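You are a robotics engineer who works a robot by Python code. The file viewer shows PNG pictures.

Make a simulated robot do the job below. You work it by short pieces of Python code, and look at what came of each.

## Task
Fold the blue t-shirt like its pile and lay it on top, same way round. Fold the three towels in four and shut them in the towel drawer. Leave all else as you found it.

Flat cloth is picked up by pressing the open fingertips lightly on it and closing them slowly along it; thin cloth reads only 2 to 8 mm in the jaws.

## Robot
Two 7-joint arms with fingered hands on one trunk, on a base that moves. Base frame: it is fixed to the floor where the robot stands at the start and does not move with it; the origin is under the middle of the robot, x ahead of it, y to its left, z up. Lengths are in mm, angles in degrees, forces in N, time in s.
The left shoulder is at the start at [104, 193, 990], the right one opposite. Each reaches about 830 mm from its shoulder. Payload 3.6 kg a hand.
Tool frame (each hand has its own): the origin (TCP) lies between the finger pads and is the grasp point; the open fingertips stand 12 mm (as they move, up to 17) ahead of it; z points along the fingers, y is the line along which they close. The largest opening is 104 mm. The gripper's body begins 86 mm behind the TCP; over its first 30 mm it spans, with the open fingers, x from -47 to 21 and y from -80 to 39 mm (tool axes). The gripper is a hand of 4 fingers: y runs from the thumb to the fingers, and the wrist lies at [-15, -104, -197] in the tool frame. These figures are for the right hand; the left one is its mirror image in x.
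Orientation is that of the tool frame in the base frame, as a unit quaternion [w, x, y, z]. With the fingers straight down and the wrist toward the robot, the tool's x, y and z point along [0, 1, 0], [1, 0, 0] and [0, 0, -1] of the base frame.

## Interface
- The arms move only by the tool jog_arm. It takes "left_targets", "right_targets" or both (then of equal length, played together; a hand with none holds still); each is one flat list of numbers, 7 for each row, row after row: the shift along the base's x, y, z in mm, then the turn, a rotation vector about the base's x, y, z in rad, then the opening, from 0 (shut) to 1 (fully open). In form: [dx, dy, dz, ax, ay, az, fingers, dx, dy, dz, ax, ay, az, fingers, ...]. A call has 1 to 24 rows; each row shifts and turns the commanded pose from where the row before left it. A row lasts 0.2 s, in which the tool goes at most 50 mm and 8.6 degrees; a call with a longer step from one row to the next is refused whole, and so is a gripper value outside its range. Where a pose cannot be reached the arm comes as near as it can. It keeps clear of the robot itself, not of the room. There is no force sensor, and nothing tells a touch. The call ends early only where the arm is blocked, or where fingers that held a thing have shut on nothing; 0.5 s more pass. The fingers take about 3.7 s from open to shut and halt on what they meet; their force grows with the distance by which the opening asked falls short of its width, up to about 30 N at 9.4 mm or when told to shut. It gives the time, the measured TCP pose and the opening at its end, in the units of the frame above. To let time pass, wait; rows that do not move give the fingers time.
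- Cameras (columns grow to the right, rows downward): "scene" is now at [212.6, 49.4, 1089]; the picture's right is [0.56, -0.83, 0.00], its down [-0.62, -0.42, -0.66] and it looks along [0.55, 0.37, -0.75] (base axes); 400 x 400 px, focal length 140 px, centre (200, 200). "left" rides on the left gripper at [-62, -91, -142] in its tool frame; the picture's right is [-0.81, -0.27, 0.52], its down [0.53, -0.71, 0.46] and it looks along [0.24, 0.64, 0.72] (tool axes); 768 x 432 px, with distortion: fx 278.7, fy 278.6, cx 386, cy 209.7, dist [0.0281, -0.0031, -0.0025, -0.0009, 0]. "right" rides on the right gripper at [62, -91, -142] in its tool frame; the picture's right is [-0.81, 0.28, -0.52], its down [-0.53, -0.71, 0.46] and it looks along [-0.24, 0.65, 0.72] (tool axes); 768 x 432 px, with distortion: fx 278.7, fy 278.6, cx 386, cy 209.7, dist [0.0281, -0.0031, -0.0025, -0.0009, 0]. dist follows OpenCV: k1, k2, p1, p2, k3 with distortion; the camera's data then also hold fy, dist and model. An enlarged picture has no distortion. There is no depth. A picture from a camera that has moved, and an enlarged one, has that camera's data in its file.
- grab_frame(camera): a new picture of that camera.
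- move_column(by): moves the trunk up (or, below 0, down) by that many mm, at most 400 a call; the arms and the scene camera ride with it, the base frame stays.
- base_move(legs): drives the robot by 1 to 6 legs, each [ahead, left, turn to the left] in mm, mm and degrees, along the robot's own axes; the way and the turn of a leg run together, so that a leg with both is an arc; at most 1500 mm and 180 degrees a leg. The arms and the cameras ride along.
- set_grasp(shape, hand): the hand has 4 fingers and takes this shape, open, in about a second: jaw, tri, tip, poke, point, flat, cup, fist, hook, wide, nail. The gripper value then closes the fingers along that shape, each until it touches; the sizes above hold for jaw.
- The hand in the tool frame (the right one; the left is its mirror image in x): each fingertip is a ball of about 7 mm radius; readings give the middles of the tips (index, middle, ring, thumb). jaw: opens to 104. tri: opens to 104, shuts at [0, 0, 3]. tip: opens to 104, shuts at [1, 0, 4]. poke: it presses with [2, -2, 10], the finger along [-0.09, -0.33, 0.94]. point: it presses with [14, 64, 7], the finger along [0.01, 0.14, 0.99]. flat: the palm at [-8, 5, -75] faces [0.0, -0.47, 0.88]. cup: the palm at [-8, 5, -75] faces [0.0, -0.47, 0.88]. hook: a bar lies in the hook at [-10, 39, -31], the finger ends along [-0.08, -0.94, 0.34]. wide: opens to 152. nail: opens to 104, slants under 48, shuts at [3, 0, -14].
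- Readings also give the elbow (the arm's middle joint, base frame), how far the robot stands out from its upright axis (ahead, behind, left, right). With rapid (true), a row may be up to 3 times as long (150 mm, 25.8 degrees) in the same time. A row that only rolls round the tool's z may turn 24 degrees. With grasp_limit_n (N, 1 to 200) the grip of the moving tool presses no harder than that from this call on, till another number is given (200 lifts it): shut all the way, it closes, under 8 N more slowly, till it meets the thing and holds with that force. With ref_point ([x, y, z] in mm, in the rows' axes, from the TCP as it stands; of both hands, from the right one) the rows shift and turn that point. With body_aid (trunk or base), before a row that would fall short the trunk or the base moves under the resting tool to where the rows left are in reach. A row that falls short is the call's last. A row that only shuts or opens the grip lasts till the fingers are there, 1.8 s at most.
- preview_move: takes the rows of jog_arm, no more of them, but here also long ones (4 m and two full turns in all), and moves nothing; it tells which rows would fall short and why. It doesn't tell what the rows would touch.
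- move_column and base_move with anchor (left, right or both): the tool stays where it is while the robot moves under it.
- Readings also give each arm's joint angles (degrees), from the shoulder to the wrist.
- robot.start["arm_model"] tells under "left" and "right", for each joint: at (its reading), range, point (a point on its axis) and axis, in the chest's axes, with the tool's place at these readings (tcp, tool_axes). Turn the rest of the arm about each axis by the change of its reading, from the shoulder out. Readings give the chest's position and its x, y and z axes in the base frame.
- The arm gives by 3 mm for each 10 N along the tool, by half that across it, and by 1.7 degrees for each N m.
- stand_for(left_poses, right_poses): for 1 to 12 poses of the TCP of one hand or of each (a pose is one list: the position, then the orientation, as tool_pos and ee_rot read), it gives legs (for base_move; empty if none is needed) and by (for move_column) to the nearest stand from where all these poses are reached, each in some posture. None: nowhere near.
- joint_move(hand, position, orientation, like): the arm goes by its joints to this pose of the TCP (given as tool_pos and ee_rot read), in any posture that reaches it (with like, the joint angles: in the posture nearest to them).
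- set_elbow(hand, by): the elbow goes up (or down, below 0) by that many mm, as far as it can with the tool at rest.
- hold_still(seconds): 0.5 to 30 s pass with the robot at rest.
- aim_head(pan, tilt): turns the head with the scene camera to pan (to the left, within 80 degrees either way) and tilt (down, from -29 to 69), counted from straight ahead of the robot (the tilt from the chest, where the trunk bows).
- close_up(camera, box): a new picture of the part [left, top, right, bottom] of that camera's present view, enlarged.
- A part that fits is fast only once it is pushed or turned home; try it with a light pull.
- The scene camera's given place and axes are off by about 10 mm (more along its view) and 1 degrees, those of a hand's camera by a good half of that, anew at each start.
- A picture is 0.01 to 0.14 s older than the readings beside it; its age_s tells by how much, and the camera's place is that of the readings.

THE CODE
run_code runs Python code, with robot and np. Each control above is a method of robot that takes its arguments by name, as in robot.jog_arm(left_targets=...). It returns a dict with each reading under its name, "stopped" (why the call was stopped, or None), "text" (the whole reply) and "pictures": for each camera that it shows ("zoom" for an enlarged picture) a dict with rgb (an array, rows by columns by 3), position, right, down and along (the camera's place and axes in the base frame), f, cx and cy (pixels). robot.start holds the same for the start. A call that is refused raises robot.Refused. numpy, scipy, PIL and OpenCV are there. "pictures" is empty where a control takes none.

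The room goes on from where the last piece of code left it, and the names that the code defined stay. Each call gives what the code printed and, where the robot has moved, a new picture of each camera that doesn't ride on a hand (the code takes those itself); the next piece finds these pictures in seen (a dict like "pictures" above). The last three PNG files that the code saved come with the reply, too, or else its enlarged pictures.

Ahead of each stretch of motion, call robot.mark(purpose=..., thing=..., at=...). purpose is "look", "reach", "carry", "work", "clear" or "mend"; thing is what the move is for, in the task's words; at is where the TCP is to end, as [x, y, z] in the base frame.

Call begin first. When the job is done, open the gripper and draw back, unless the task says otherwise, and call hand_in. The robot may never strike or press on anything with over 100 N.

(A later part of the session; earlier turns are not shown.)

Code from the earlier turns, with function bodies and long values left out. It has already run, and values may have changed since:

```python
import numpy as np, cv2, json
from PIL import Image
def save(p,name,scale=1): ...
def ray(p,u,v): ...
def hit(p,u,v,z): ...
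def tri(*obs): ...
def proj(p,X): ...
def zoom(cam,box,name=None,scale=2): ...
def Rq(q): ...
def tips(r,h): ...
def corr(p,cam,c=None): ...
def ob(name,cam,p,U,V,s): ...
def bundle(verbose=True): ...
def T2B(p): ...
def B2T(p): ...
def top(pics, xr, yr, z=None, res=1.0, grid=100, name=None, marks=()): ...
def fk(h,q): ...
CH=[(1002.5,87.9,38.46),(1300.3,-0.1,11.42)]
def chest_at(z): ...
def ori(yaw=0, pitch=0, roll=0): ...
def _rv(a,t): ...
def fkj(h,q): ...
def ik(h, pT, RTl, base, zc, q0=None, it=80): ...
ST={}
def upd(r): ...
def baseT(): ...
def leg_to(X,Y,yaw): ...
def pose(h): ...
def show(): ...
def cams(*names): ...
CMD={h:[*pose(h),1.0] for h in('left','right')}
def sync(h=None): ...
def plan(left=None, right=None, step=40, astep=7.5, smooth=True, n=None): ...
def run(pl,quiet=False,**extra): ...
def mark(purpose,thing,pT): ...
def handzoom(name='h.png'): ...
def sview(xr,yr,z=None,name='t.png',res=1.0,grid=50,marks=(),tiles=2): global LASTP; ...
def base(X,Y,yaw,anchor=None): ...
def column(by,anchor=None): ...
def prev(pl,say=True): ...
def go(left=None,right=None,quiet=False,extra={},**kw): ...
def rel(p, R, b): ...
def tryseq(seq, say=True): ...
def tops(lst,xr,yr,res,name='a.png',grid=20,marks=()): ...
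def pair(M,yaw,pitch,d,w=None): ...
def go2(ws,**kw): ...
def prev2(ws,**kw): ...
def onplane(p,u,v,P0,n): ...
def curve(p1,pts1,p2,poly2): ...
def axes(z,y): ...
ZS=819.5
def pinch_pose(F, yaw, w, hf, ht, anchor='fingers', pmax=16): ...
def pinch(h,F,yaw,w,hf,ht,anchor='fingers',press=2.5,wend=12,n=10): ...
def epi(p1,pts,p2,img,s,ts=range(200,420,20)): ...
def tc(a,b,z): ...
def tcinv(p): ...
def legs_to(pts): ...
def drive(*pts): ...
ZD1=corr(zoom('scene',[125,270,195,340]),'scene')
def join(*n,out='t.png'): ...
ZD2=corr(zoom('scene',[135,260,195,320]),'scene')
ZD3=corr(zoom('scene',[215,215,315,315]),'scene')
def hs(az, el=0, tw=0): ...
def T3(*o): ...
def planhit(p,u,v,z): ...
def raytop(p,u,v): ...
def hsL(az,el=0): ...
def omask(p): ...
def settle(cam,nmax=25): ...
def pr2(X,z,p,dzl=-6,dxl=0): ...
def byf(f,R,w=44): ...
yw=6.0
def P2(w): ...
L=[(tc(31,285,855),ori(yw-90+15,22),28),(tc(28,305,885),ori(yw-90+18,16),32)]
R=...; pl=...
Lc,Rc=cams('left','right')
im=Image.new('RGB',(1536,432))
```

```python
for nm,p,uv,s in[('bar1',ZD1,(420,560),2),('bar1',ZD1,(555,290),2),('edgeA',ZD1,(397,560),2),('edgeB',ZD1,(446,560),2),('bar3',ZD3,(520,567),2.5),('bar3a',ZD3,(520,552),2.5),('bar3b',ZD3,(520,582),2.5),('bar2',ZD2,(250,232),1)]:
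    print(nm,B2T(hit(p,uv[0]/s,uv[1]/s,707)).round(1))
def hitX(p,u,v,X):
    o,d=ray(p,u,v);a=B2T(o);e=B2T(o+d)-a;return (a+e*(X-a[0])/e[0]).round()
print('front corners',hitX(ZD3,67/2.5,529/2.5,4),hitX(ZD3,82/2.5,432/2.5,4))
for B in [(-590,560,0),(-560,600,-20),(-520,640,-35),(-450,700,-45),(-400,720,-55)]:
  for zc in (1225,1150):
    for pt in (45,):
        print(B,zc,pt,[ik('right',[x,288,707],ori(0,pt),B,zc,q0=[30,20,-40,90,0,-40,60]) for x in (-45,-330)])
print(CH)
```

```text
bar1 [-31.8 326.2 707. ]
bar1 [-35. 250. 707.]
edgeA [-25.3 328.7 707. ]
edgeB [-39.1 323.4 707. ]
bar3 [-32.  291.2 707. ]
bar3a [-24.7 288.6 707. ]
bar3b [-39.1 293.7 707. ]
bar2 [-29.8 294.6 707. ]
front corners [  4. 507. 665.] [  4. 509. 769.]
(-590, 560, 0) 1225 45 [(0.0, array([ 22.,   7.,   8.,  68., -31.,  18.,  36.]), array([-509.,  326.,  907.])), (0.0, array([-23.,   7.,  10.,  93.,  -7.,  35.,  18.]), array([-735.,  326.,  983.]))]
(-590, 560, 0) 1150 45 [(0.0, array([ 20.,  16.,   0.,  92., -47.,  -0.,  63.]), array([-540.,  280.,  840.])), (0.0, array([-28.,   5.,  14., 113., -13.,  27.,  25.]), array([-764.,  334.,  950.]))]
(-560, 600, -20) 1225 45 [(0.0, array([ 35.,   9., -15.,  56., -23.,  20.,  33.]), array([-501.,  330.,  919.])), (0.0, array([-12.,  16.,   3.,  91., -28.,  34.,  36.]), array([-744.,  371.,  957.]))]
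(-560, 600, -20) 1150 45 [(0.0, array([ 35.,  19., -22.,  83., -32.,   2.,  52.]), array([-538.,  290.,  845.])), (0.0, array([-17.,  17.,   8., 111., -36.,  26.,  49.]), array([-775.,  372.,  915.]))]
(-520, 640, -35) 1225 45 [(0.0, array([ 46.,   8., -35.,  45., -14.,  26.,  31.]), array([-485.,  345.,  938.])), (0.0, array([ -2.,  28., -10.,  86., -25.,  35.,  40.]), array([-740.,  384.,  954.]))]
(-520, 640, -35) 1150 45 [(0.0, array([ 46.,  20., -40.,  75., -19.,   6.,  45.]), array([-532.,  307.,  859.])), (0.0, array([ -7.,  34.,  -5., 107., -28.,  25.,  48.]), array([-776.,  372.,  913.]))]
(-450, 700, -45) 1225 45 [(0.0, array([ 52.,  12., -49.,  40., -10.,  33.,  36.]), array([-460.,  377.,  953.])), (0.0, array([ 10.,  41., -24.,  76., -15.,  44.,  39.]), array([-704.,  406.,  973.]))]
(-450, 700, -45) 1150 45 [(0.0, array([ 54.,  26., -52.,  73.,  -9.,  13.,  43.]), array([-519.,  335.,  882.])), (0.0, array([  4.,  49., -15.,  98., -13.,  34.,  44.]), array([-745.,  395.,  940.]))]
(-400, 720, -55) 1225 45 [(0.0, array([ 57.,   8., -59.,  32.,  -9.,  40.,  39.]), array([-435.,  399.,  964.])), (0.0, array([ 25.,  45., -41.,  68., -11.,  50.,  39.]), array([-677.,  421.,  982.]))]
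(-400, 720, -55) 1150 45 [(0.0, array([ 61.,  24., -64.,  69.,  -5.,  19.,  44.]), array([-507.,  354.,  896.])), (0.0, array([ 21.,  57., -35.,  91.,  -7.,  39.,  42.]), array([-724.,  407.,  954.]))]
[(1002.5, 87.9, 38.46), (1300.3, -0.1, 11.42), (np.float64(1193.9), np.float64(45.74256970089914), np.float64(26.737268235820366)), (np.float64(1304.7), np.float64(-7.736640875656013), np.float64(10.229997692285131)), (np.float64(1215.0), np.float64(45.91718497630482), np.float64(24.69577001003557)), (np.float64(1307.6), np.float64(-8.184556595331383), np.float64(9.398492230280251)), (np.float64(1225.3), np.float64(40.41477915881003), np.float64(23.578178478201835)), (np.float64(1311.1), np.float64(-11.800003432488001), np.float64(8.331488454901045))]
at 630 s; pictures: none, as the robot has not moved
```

```python
D0=(-440,735,-55)
for zc in (1190,1150,1110):
    print(zc,'R',[ik('right',[x,288,707],ori(0,35),D0,zc,q0=[30,20,-40,90,0,-40,60])[:2] for x in (-28,-330)])
    print('   L',[ik('left',p,ori(y,pt),D0,zc)[:2] for p,y,pt in (([110,660,835],-84,-8),([-150,330,830],-90,0),([-150,125,695],-90,-15),([300,830,835],-100,-8))])
pL=rel([95,690,1110],ori(-84,0),D0);pR=rel([-270,330,1000],ori(-10,30),D0);print(pL[0],pR[0])
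pl=plan(left=[(CMD['left'][0]+[10,40,90],None,36),(pL[0],pL[1],50)],right=[(CMD['right'][0]+[0,-30,90],ori(75,5),34),(pR[0],pR[1],36)],step=40);prev(pl)
```

```text
1190 R [(0.0, array([ 72.,   9., -78.,  41.,  -4.,  21.,  52.])), (0.0, array([ 41.,  56., -59.,  86.,  -3.,  27.,  43.]))]
   L [(0.0, array([ -5.,  68.,  22., 110.,  78., -59., -21.])), (0.0, array([ 71.,  29., -61., 107.,  35., -69.,  30.])), (66.9, array([ 88., -22., -66.,   3.,  54., -36.,  -8.])), (0.0, array([  63.,   68.,  -16.,   23.,   91.,  -88., -102.]))]
1150 R [(0.0, array([ 79.,  17., -84.,  59.,   9.,  10.,  47.])), (0.0, array([ 44.,  62., -59.,  97.,   0.,  22.,  43.]))]
   L [(0.0, array([ -7.,  67.,  33., 115.,  81., -65., -20.])), (0.0, array([ 82.,  32., -67., 112.,  40., -72.,  36.])), (47.3, array([ 94., -22., -61.,   3.,  52., -41.,  -9.])), (0.0, array([ 53.,  75., -11.,  37., 100., -89., -95.]))]
1110 R [(0.0, array([ 85.,  23., -87.,  72.,  25.,   3.,  35.])), (0.0, array([ 46.,  69., -58., 106.,   3.,  18.,  44.]))]
   L [(0.0, array([ -9.,  68.,  44., 118.,  84., -70., -18.])), (0.0, array([ 94.,  35., -72., 116.,  46., -73.,  42.])), (30.1, array([100., -21., -65.,   7.,  57., -48.,  -6.])), (0.0, array([ 45.,  80.,  -4.,  43., 106., -90., -91.]))]
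[  55.47076019 1123.4874084  1110.        ] [ 176.49687625  625.31306218 1000.        ]
11 rows every row is in reach
at 630 s; pictures: scene
```

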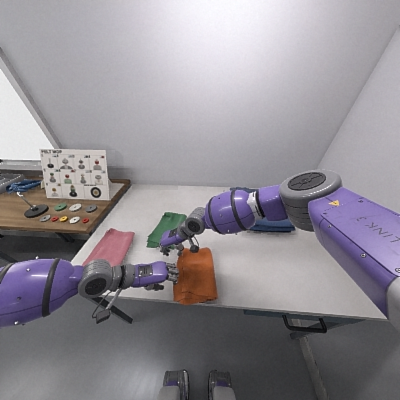

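```python
mark('reach','towel drawer',[-28,288,707])
run(pl);print(ST['stands out'],B2T(ST['right_elbow']).round(),B2T(ST['left_elbow']).round())
drive((-400,715,-15),D0)
column(-150);print(ST['stands out'])
S=cams('scene')[0];save(S,'s.png',2.5)
```

```text
left [  55.2 1123.2 1110.3] err [-0.3 -0.3  0.3] w 49.0 tipz [4.1, 3.6, -0.6, 3.4] q [ 75. 103. -72. 114. 107. -49. -23.]
right [ 175.5  625.3 1000.5] err [-1.  -0.1  0.5] w 34.0 tipz [4.4, 3.9, 0.3, 2.9] q [  95.   59. -126.  120.  -41.  -22.  118.]
[480.0, 260.0, 580.0, 520.0] [ -39.  256. 1281.] [-322. 1188. 1334.]
left [  93.6  692.6 1110.1] y [ 0.11 -0.99  0.  ] z [ 0. -0. -1.] w 49.0 q [ 75. 104. -72. 114. 107. -49. -23.] el [ -45. 1049. 1334.]
right [-270.4  333.  1000.8] y [ 0.85 -0.15  0.5 ] z [ 0.49 -0.09 -0.87] w 34.0 q [  96.   59. -126.  120.  -41.  -22.  118.] el [-698.  325. 1282.]
base [-440.3  735.   -55. ] chest z 1310.8 t 637.0
None [480.0, 260.0, 580.0, 520.0]
(np.float64(1156.6), np.float64(56.90475723036205), np.float64(29.73571310755282))
left [ 93.1 692.3 960.5] y [ 0.11 -0.99  0.  ] z [ 0. -0. -1.] w 49.0 q [ 81. 120. -64. 124. 121. -39. -35.] el [ -61. 1026. 1240.]
right [-270.9  332.2  852. ] y [ 0.86 -0.15  0.49] z [ 0.49 -0.09 -0.87] w 34.0 q [ 64.  70. -69. 133.   4. -21.  56.] el [-739.  334. 1042.]
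base [-440.3  735.   -55.2] chest z 1156.6 t 639.5
[480.0, 260.0, 570.0, 540.0]
at 639 s; pictures: scene, s.png
```

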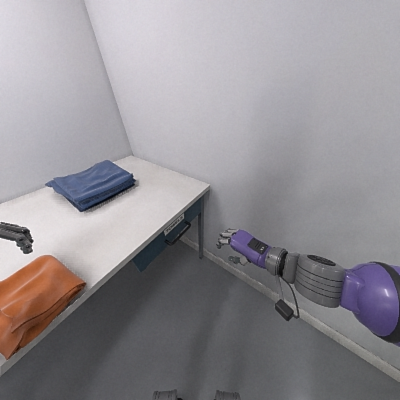

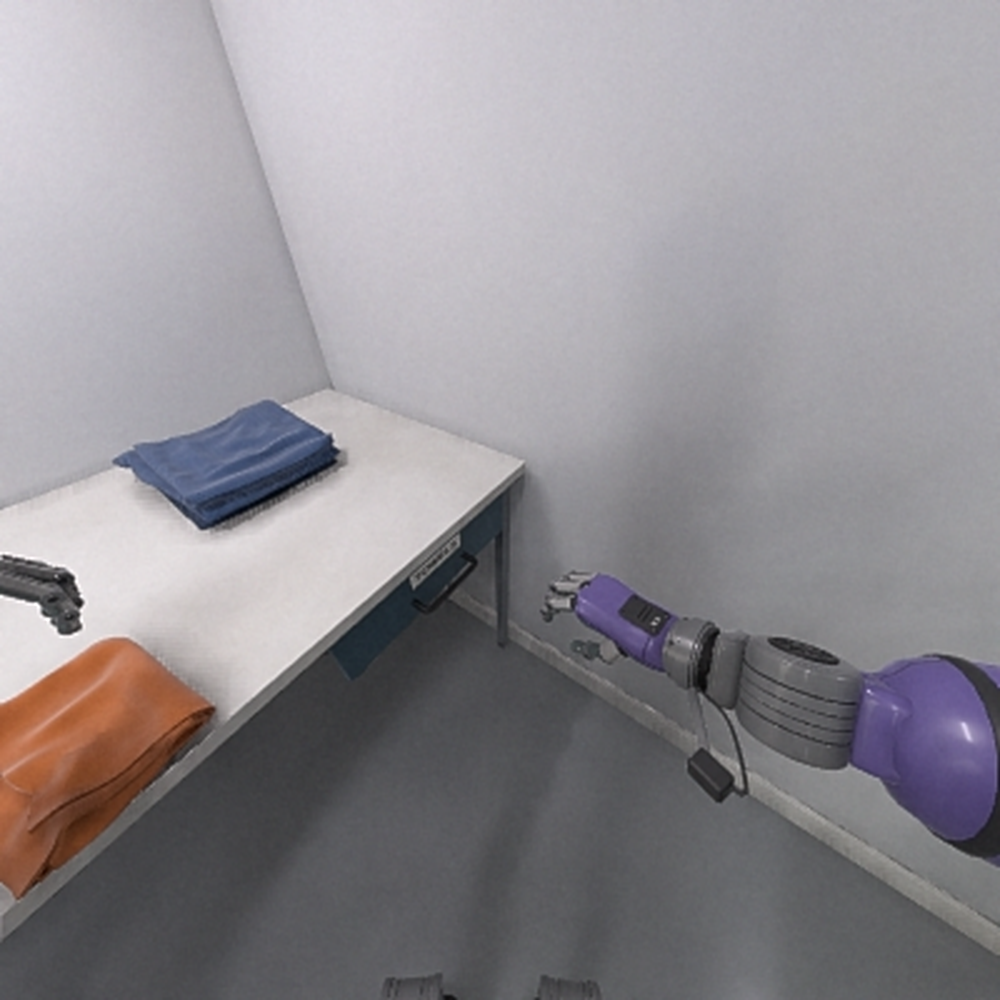

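```python
Rh=ori(0,36);H=np.array([-32,296,707.])
go(right=[(H-Rh[:,2]*70+[-15,0,0],Rh,34)],step=35)
Rc=corr(cams('right')[0],'right');save(Rc,'r.png',2)
zs=corr(zoom('scene',[155,205,205,255]),'scene');save(zs,'zs.png',2)
for p,nm in((Rc,'r'),(zs,'s')):
    print(nm,(proj(p,T2B([[-32,340,707],[-32,235,707],[4,357.5,707],[4,218,707]]))*2).round())
```

```text
right [-87.6 296.4 762.6] err [ 0.6  0.4 -1. ] w 33.5 tipz [4.4, 3.5, -0.4, 2.9] q [ 78.  33. -81.  85.   8.   1.  47.]
r [[591. 500.]
 [796. 615.]
 [575. 445.]
 [814. 585.]]
s [[302. 591.]
 [537. 351.]
 [167. 571.]
 [483. 266.]]
at 641 s; pictures: scene, r.png, zs.png
```

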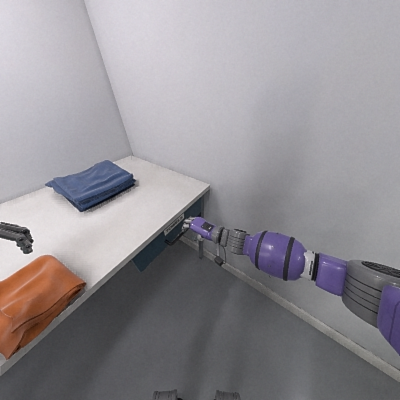

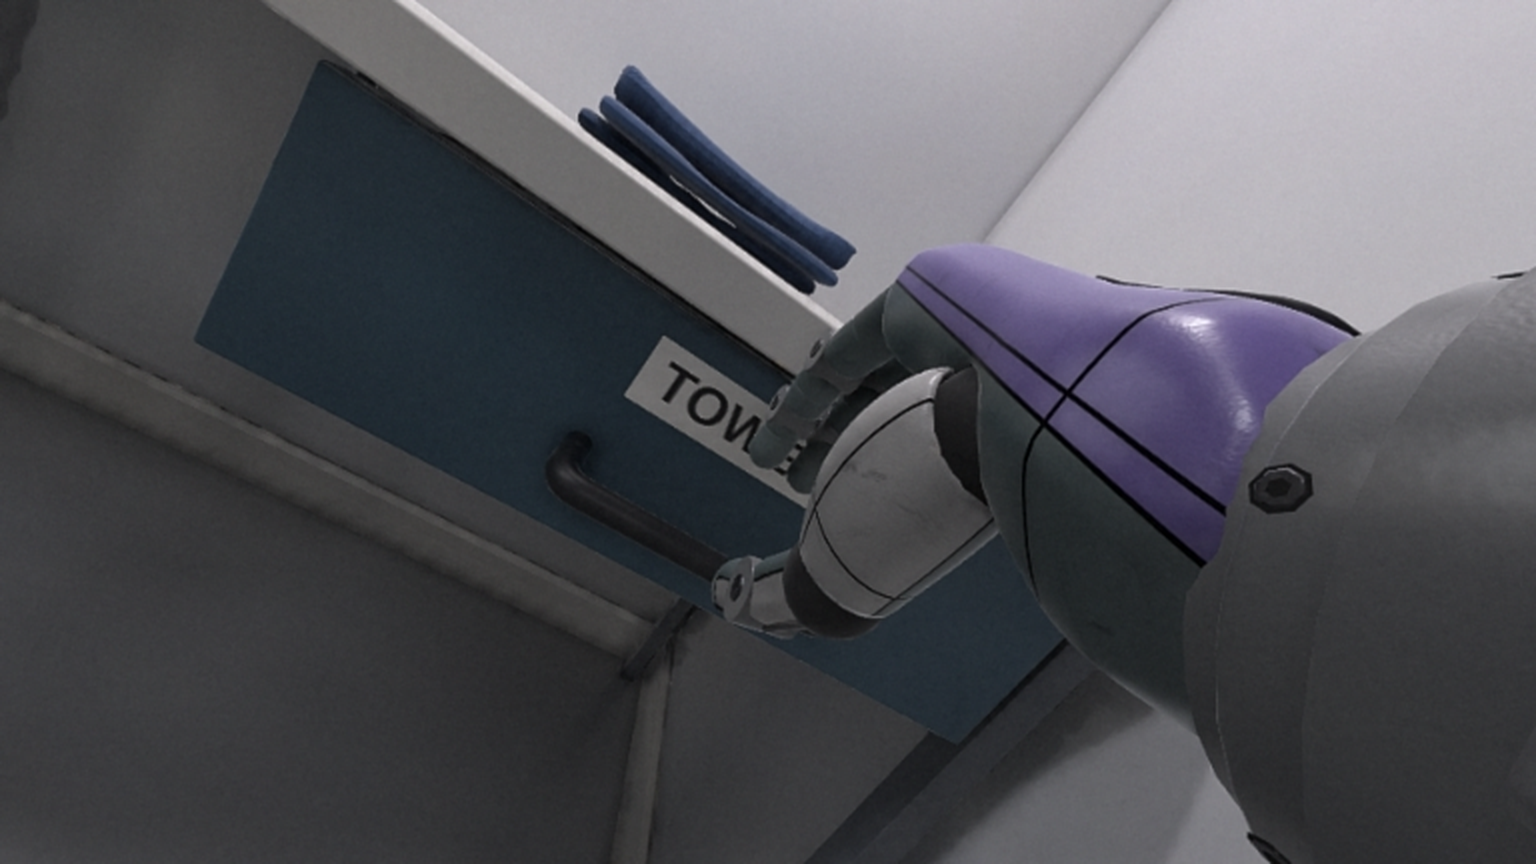

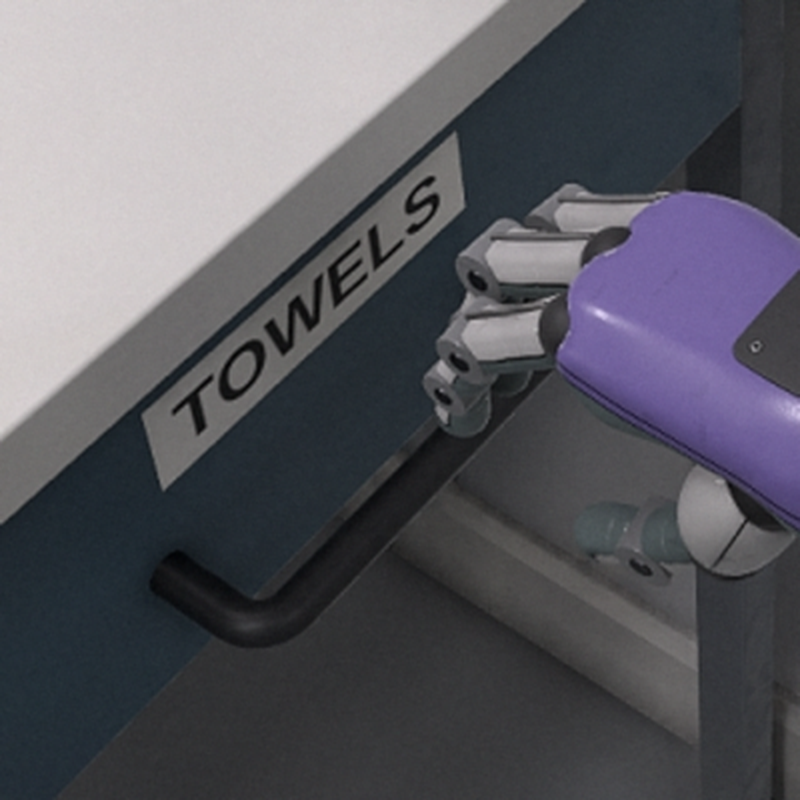

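```python
G=H+Rh[:,2]*4
go(right=[(H-Rh[:,2]*35,Rh,26),(G,Rh,26)],step=14)
go(right=[(G,Rh,0)],n=6)
zr=zoom('right',[240,170,480,350],'zr.png',1.6)
print(ST['stopped'],np.round(ST['right_fingertips']))
```

```text
right [-28.9 296.8 702.8] err [ 0.7  0.8 -1. ] w 26.8 tipz [3.6, 4.0, 0.3, 2.9] q [ 76.  17. -81.  58.   7.  12.  45.]
right [-28.5 295.7 699.7] err [ 1.1 -0.3 -4.1] w 9.5 tipz [2.9, 2.1, 0.1, 1.1] q [ 76.  16. -81.  58.   7.  12.  45.]
None [[ 12.   8.   3.]
 [-11.  10.   2.]
 [-28.  12.   0.]
 [  1.  -8.   1.]]
at 645 s; pictures: scene, zr.png
```

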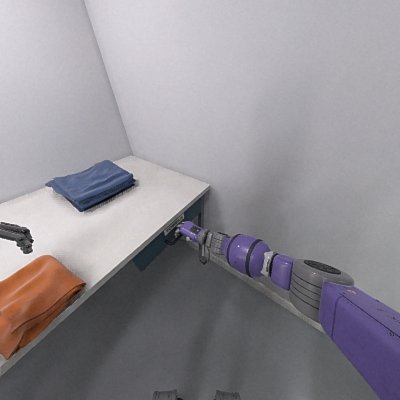

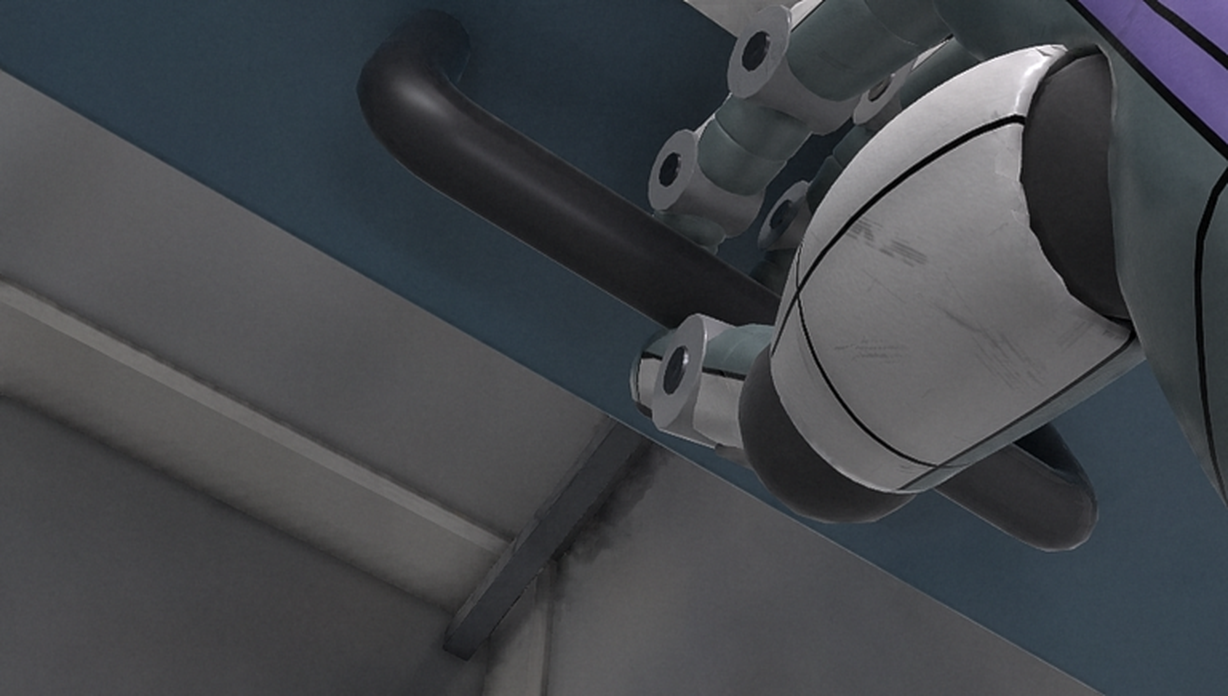

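```python
mark('work','towel drawer',[-310,296,700])
go(right=[([-110,296,700.5],Rh,0)],n=6)
zs=corr(zoom('scene',[120,190,260,330]),'scene');save(zs,'zs.png',2.5)
```

```text
right [-107.8  297.2  696.6] err [ 2.2  1.2 -3.9] w 8.8 tipz [1.9, 1.5, 0.3, 0.0] q [ 69.  30. -77.  74.   6.  10.  42.]
at 647 s; pictures: scene, zs.png
```

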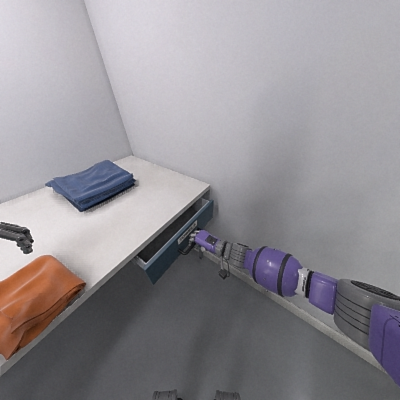

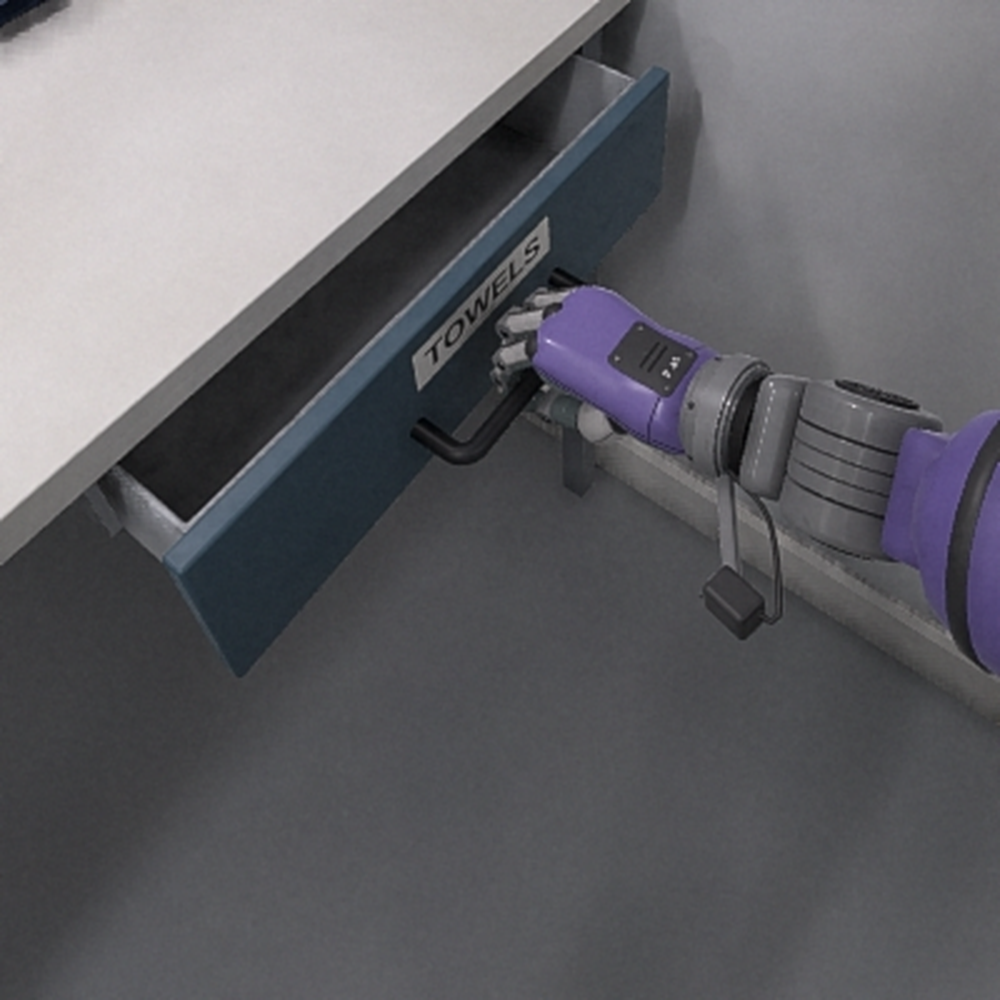

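```python
for X,n in ((-230,7),(-255,2),(-280,2)):
    go(right=[([X,296.5,698],Rh,0)],n=n)
    e=B2T(ST['right_tool_pos'])-CMD['right'][0]
    if abs(e[0])>5 or ST['stopped']: print('stop',ST['stopped']);break
zs=corr(zoom('scene',[120,190,280,350]),'scene');save(zs,'zs.png',2.5)
```

```text
right [-228.3  296.   695. ] err [ 1.7 -0.5 -3. ] w 5.2 tipz [2.3, 1.7, -0.2, 0.9] q [ 57.  48. -70.  89.   6.  15.  38.]
right [-252.6  295.8  694.4] err [ 2.4 -0.7 -3.6] w 5.0 tipz [2.3, 2.4, -0.3, 0.0] q [ 55.  51. -69.  90.   7.  17.  37.]
right [-278.2  295.5  694.3] err [ 1.8 -1.  -3.7] w 4.8 tipz [2.2, 2.4, -0.3, 0.0] q [ 52.  55. -67.  92.   7.  20.  36.]
at 650 s; pictures: scene, zs.png
```

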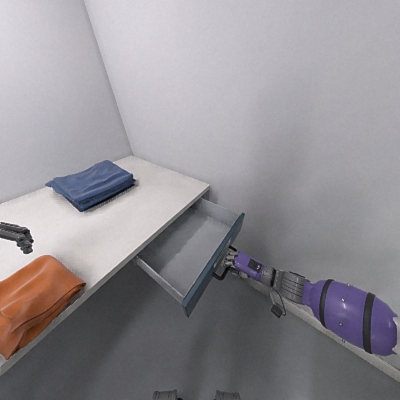

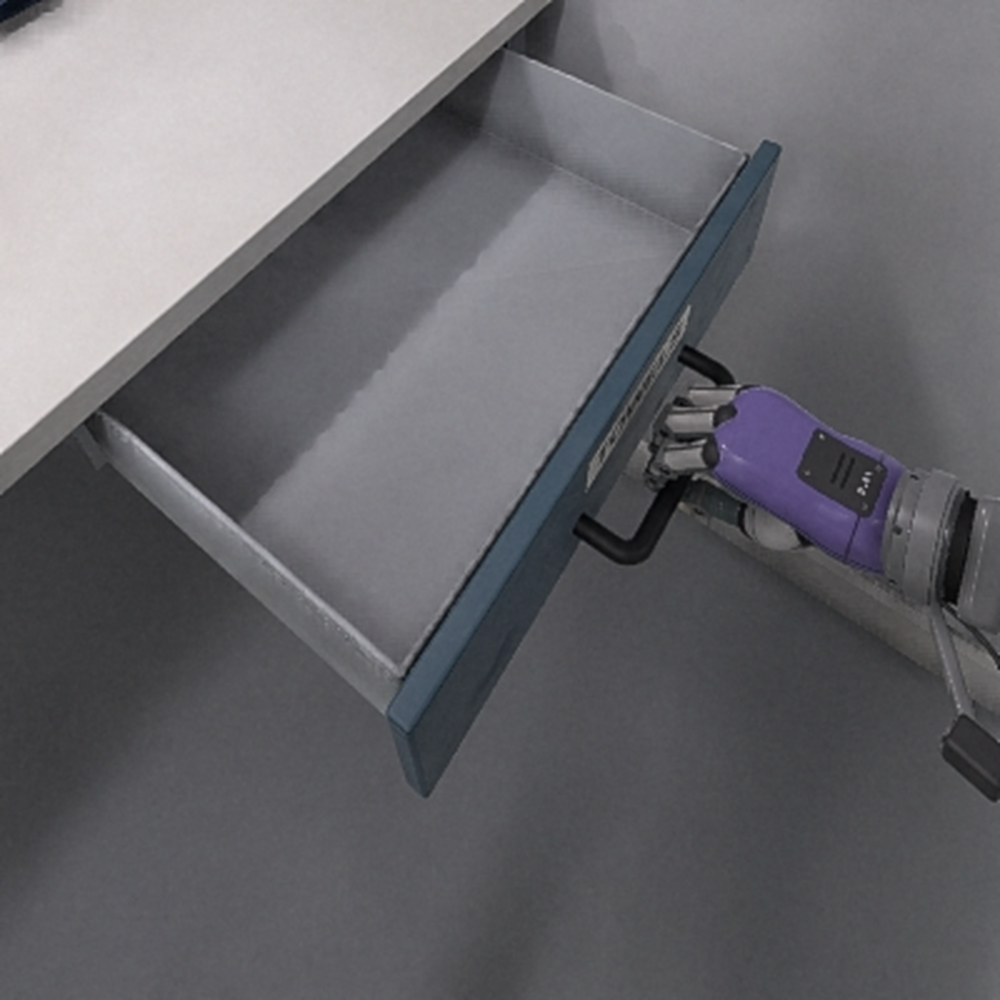

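```python
for X in (-297,-314,-331):
    go(right=[([X,296,697],Rh,0)],n=2)
    e=B2T(ST['right_tool_pos'])-CMD['right'][0]
    if abs(e[0])>4.5 or ST['stopped']: print('stop',ST['stopped']);break
zs=corr(zoom('scene',[120,190,280,350]),'scene');save(zs,'zs.png',2.5)
```

```text
right [-295.1  295.4  693.9] err [ 1.9 -0.6 -3.1] w 4.5 tipz [2.5, 2.4, -0.3, -0.1] q [ 50.  57. -66.  92.   8.  22.  35.]
right [-311.3  295.4  693.9] err [ 2.7 -0.6 -3.1] w 4.5 tipz [2.5, 2.4, -0.3, -0.1] q [ 48.  58. -65.  93.   8.  23.  34.]
right [-328.4  295.2  693.8] err [ 2.6 -0.8 -3.2] w 4.5 tipz [2.5, 2.4, -0.3, -0.1] q [ 46.  60. -64.  93.   9.  25.  33.]
at 652 s; pictures: scene, zs.png
```

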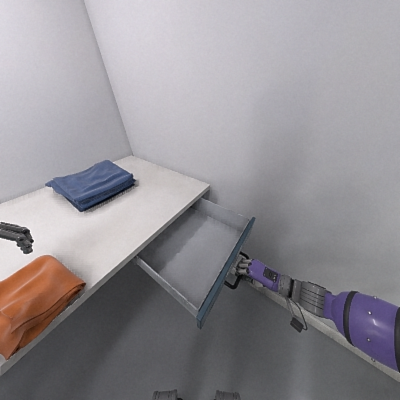

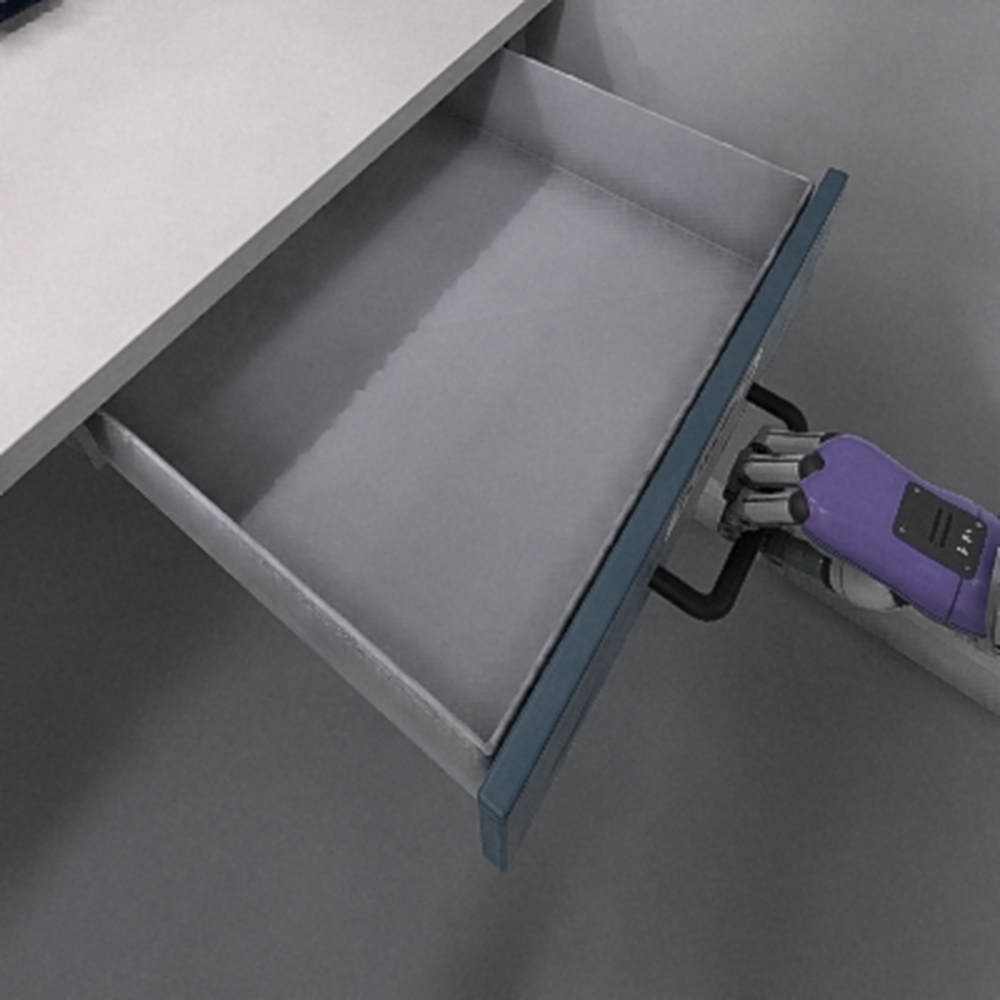

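```python
pn=B2T(ST['right_tool_pos'])
mark('clear','towel drawer',[-440,330,860])
go(right=[(pn+[0,0,1],Rh,26)],n=5,quiet=True)
go(right=[(pn-Rh[:,2]*55,Rh,28),([-425,320,880],ori(-5,28),30)],step=25)
zs=corr(zoom('scene',[120,190,280,350]),'scene');save(zs,'zs.png',2.5)
Rc=corr(cams('right')[0],'right');save(Rc,'r.png',2)
```

```text
right [-425.7  321.2  879. ] err [-0.7  1.2 -1. ] w 28.8 tipz [3.8, 4.3, 0.6, 2.8] q [ 38. 107. -56. 135.  53.  20.  10.]
at 657 s; pictures: scene, zs.png, r.png
```

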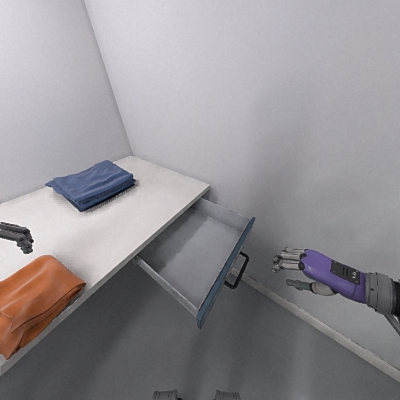

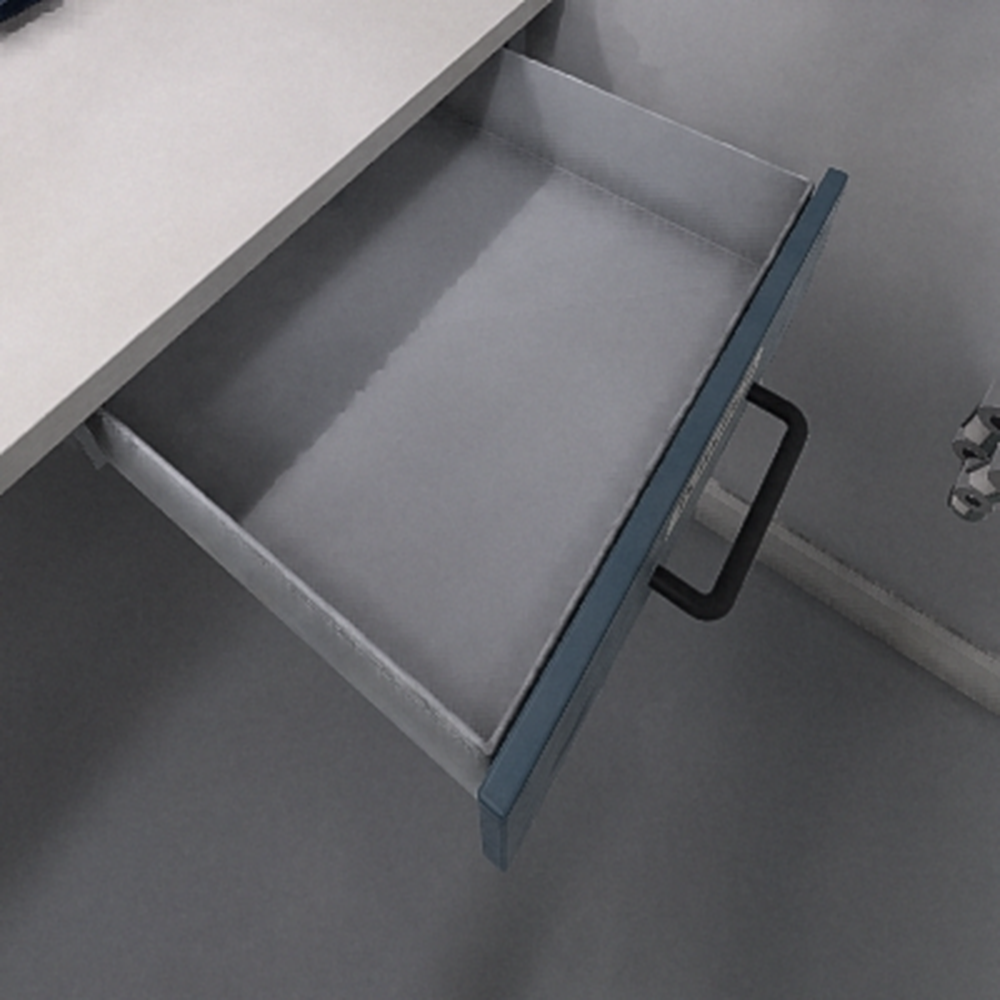

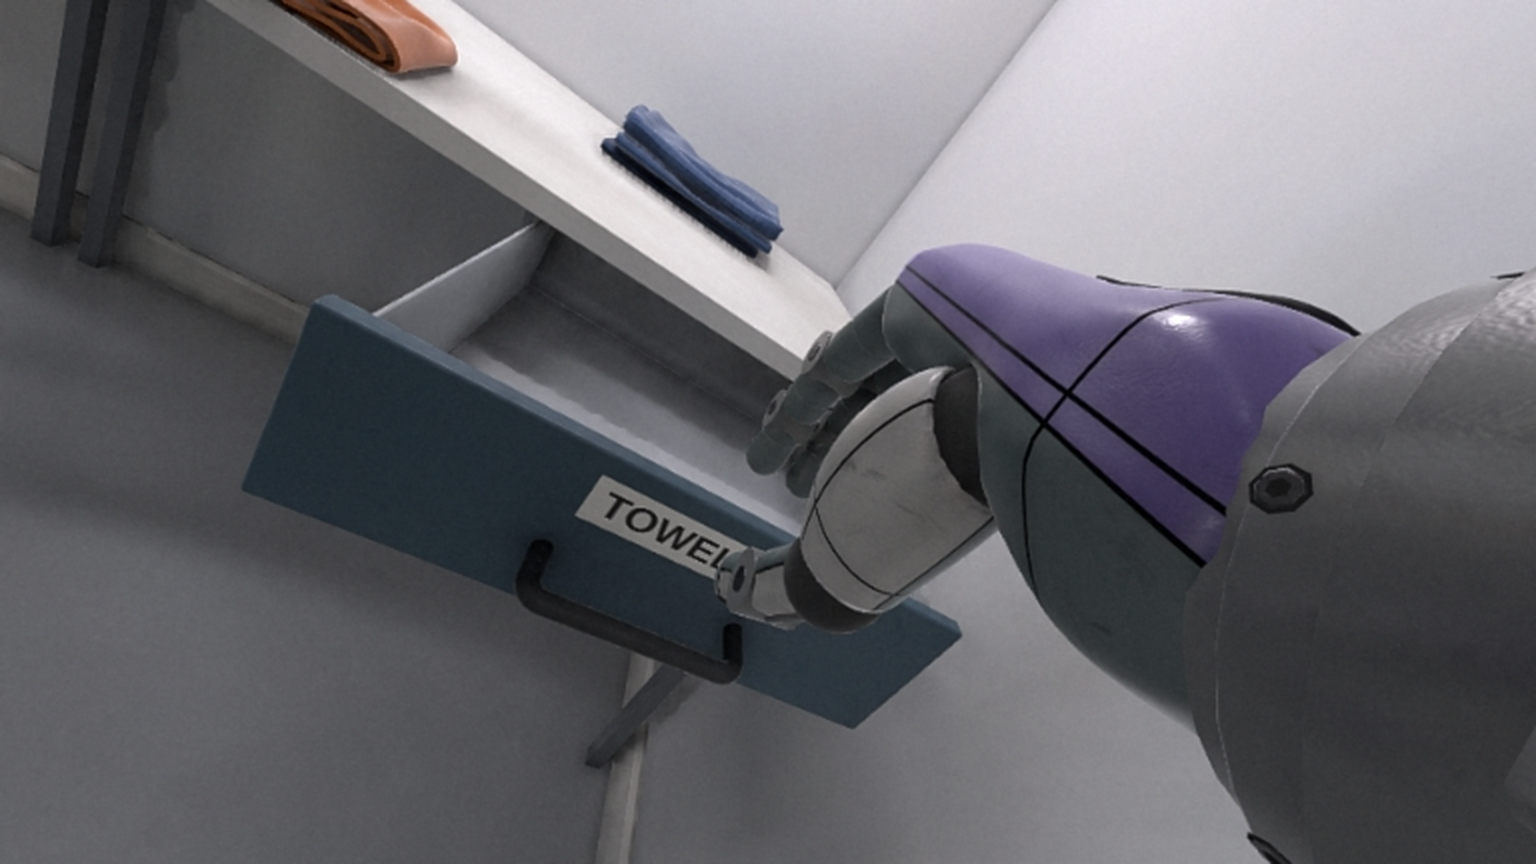

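```python
print('front TL',T3((zs,500,815,2.5),(Rc,315,299,2)),'BL',T3((zs,503,870,2.5),(Rc,243,489,2)),'TR',T3((zs,848,176,2.5),(Rc,962,632,2)))
print('post L',T3((zs,655,578,2.5),(Rc,541,548,2)))
print('left wall top',curve(zs,np.array([(150,452),(250,540),(400,672)])/2.5,Rc,np.array([(540,220),(450,270),(374,314)])/2))
def hitA(p,u,v,ax,val):
    o,d=ray(p,u,v);a=B2T(o);e=B2T(o+d)-a;return (a+e*(val-a[ax])/e[ax]).round()
for z in (755,762,769): print(z,'inner FL',hitA(zs,487/2.5,745/2.5,2,z),'inner FR',hitA(zs,810/2.5,183/2.5,2,z))
for Y in (85,92,100): print('floor at right wall',Y,hitA(zs,560/2.5,167/2.5,1,Y),hitA(zs,755/2.5,263/2.5,1,Y))
for Y in (475,483,490): print('back-left floor',Y,hitA(Rc,528/2,286/2,1,Y),hitA(Rc,460/2,345/2,1,Y))
```

```text
front TL (array([-294.,  503.,  788.]), [0.9, 0.9]) BL (array([-294.,  503.,  661.]), [1.6, 1.6]) TR (array([-294.,   75.,  792.]), [0.1, 0.1])
post L (array([-298.,  356.,  709.]), [1.3, 1.3])
left wall top [[ -45.  489.  780.]
 [-125.  489.  780.]
 [-226.  488.  780.]]
755 inner FL [-271.  483.  755.] inner FR [-269.   60.  755.]
762 inner FL [-272.  484.  762.] inner FR [-270.   67.  762.]
769 inner FL [-273.  485.  769.] inner FR [-271.   74.  769.]
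floor at right wall 85 [-63.  85. 669.] [-251.   85.  670.]
floor at right wall 92 [-67.  92. 677.] [-253.   92.  679.]
floor at right wall 100 [-71. 100. 687.] [-254.  100.  689.]
back-left floor 475 [ 57. 475. 702.] [-116.  475.  699.]
back-left floor 483 [118. 483. 677.] [-73. 483. 674.]
back-left floor 490 [170. 490. 654.] [-35. 490. 651.]
at 657 s; pictures: none, as the robot has not moved
```

```python
Lc=corr(cams('left')[0],'left');save(Lc,'l.png',1.5)
sview((-40,260),(580,880),z=ZS+12,res=0.5,grid=20)
yo=-81.;F=(97,684)
def PG(F,y,k,ht=836): return pinch_pose(F,y,k,820.5,ht,'thumb',pmax=28)
B=tuple(baseT())
tryseq([(B,PG(F,yo,46),None),(B,PG(F,yo,18),None),(B,([95,690,1000],ori(-85,-10)),None)])
print(PG(F,yo,46)[0],PG(F,yo,18)[0])
```

```text
every row is in reach
[101.65423315 654.61432841 838.40974736] [ 99.41776271 668.734847   838.16476192]
at 657 s; pictures: scene, l.png, t.png
```

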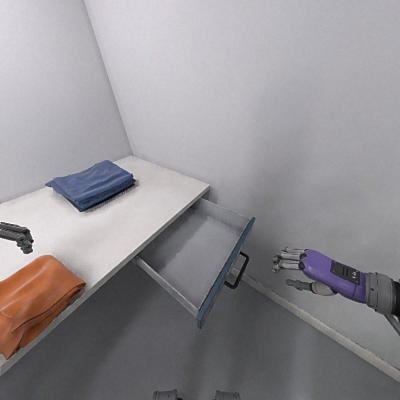

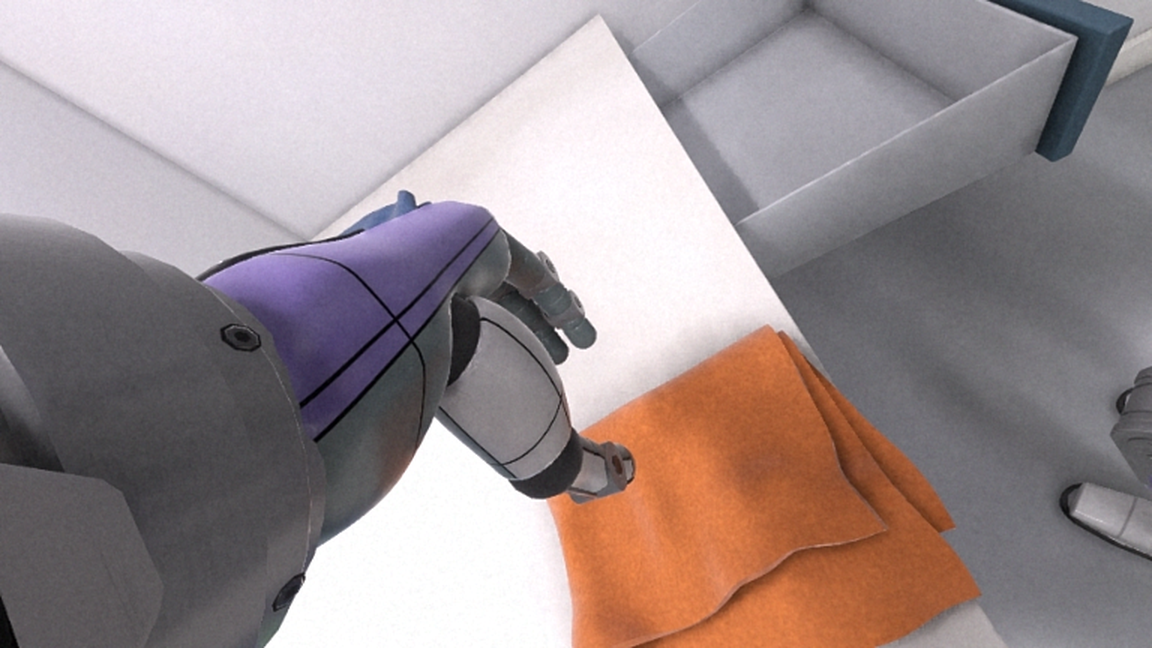

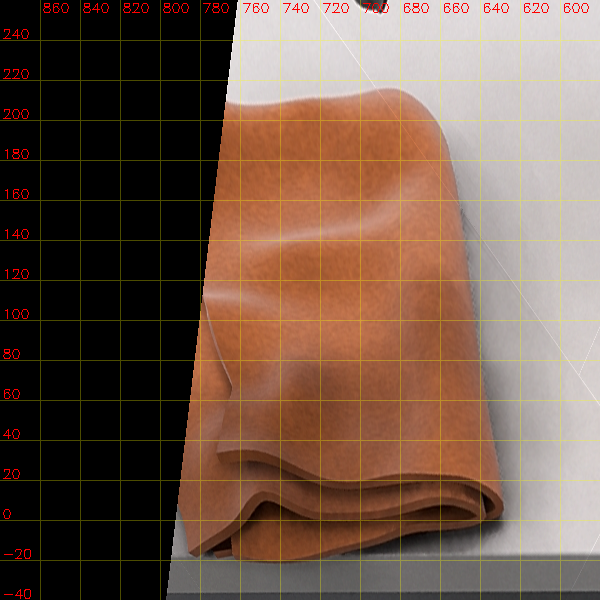

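```python
F=(93,685)
p,R=PG(F,yo,46)
mark('reach','orange towel',p)
go(left=[(p+[0,0,40],R,46),(p+[0,0,10],R,46),(p-[0,0,3],R,46)],step=22)
print(B2T(tips(ST,'left')).round(1))
ws=[(PG(F,yo,k)[0]-[0,0,3],PG(F,yo,k)[1],k) for k in (39,32,25,18)]
go(left=ws,n=10,smooth=False);print(B2T(tips(ST,'left')).round(1))
go(left=[(None,None,0)],n=3)
zl=zoom('left',[260,150,560,380],'zl.png',1.5)
zs=corr(zoom('scene',[0,235,100,335]),'scene');save(zs,'zs.png',2.2)
```

```text
left [ 98.2 654.1 837.5] err [ 0.5 -1.5  2.1] w 46.5 tipz [4.6, 4.0, 0.8, 2.7] q [ 59.  98. -53. 117.  88. -42.  -5.]
[[ 95.3 626.2 826.4]
 [113.3 628.5 826.9]
 [129.2 629.  829.7]
 [ 93.3 685.7 842.2]]
left [ 95.9 669.7 835.4] err [ 0.5 -0.1  0.2] w 18.5 tipz [2.7, 2.5, -0.3, 2.4] q [ 60.  91. -48. 114.  84. -62.  -2.]
[[ 92.3 658.3 827.2]
 [108.6 660.8 827.4]
 [124.3 663.6 830.5]
 [ 92.9 682.5 839.1]]
left [ 96.7 669.5 836.1] err [ 1.3 -0.2  0.9] w 9.5 tipz [3.3, 2.7, 0.7, 1.0] q [ 60.  91. -48. 114.  84. -62.  -2.]
at 663 s; pictures: scene, zl.png, zs.png
```

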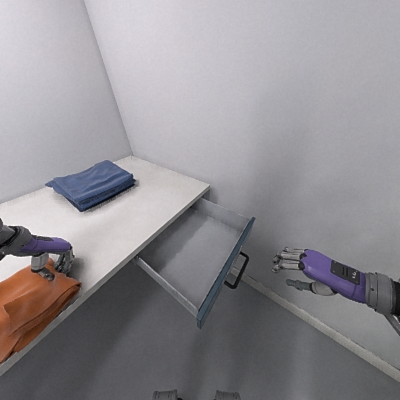

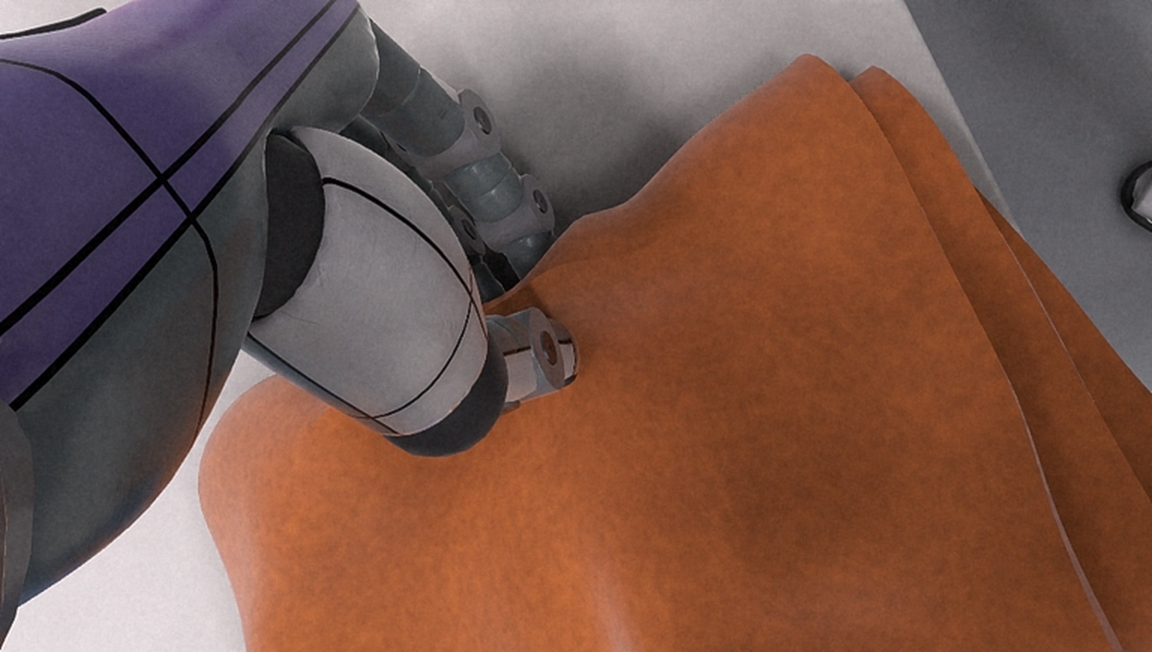

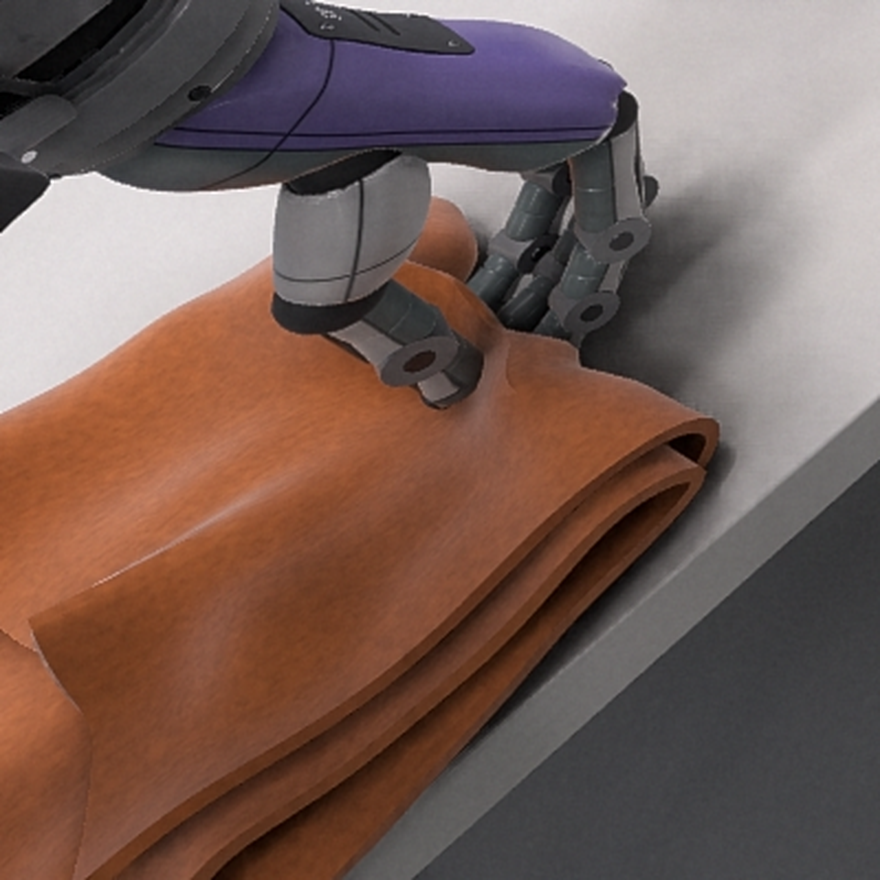

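```python
mark('carry','orange towel',[-150,160,700])
go(left=[([96,676,875],ori(yo,-25)),([94,700,925],ori(yo,-18))],step=14)
zs=corr(zoom('scene',[0,215,120,335]),'scene');save(zs,'zs.png',2.2)
Lc=corr(cams('left')[0],'left');save(Lc,'l.png',1.5)
Rc=corr(cams('right')[0],'right');save(Rc,'r.png',1.5)
```

```text
left [ 94.6 699.9 924.7] err [ 0.6 -0.1 -0.3] w 1.8 tipz [5.2, 4.1, 0.6, 1.7] q [ 67. 111. -51. 121. 103. -53. -13.]
at 665 s; pictures: scene, zs.png, l.png, r.png
```

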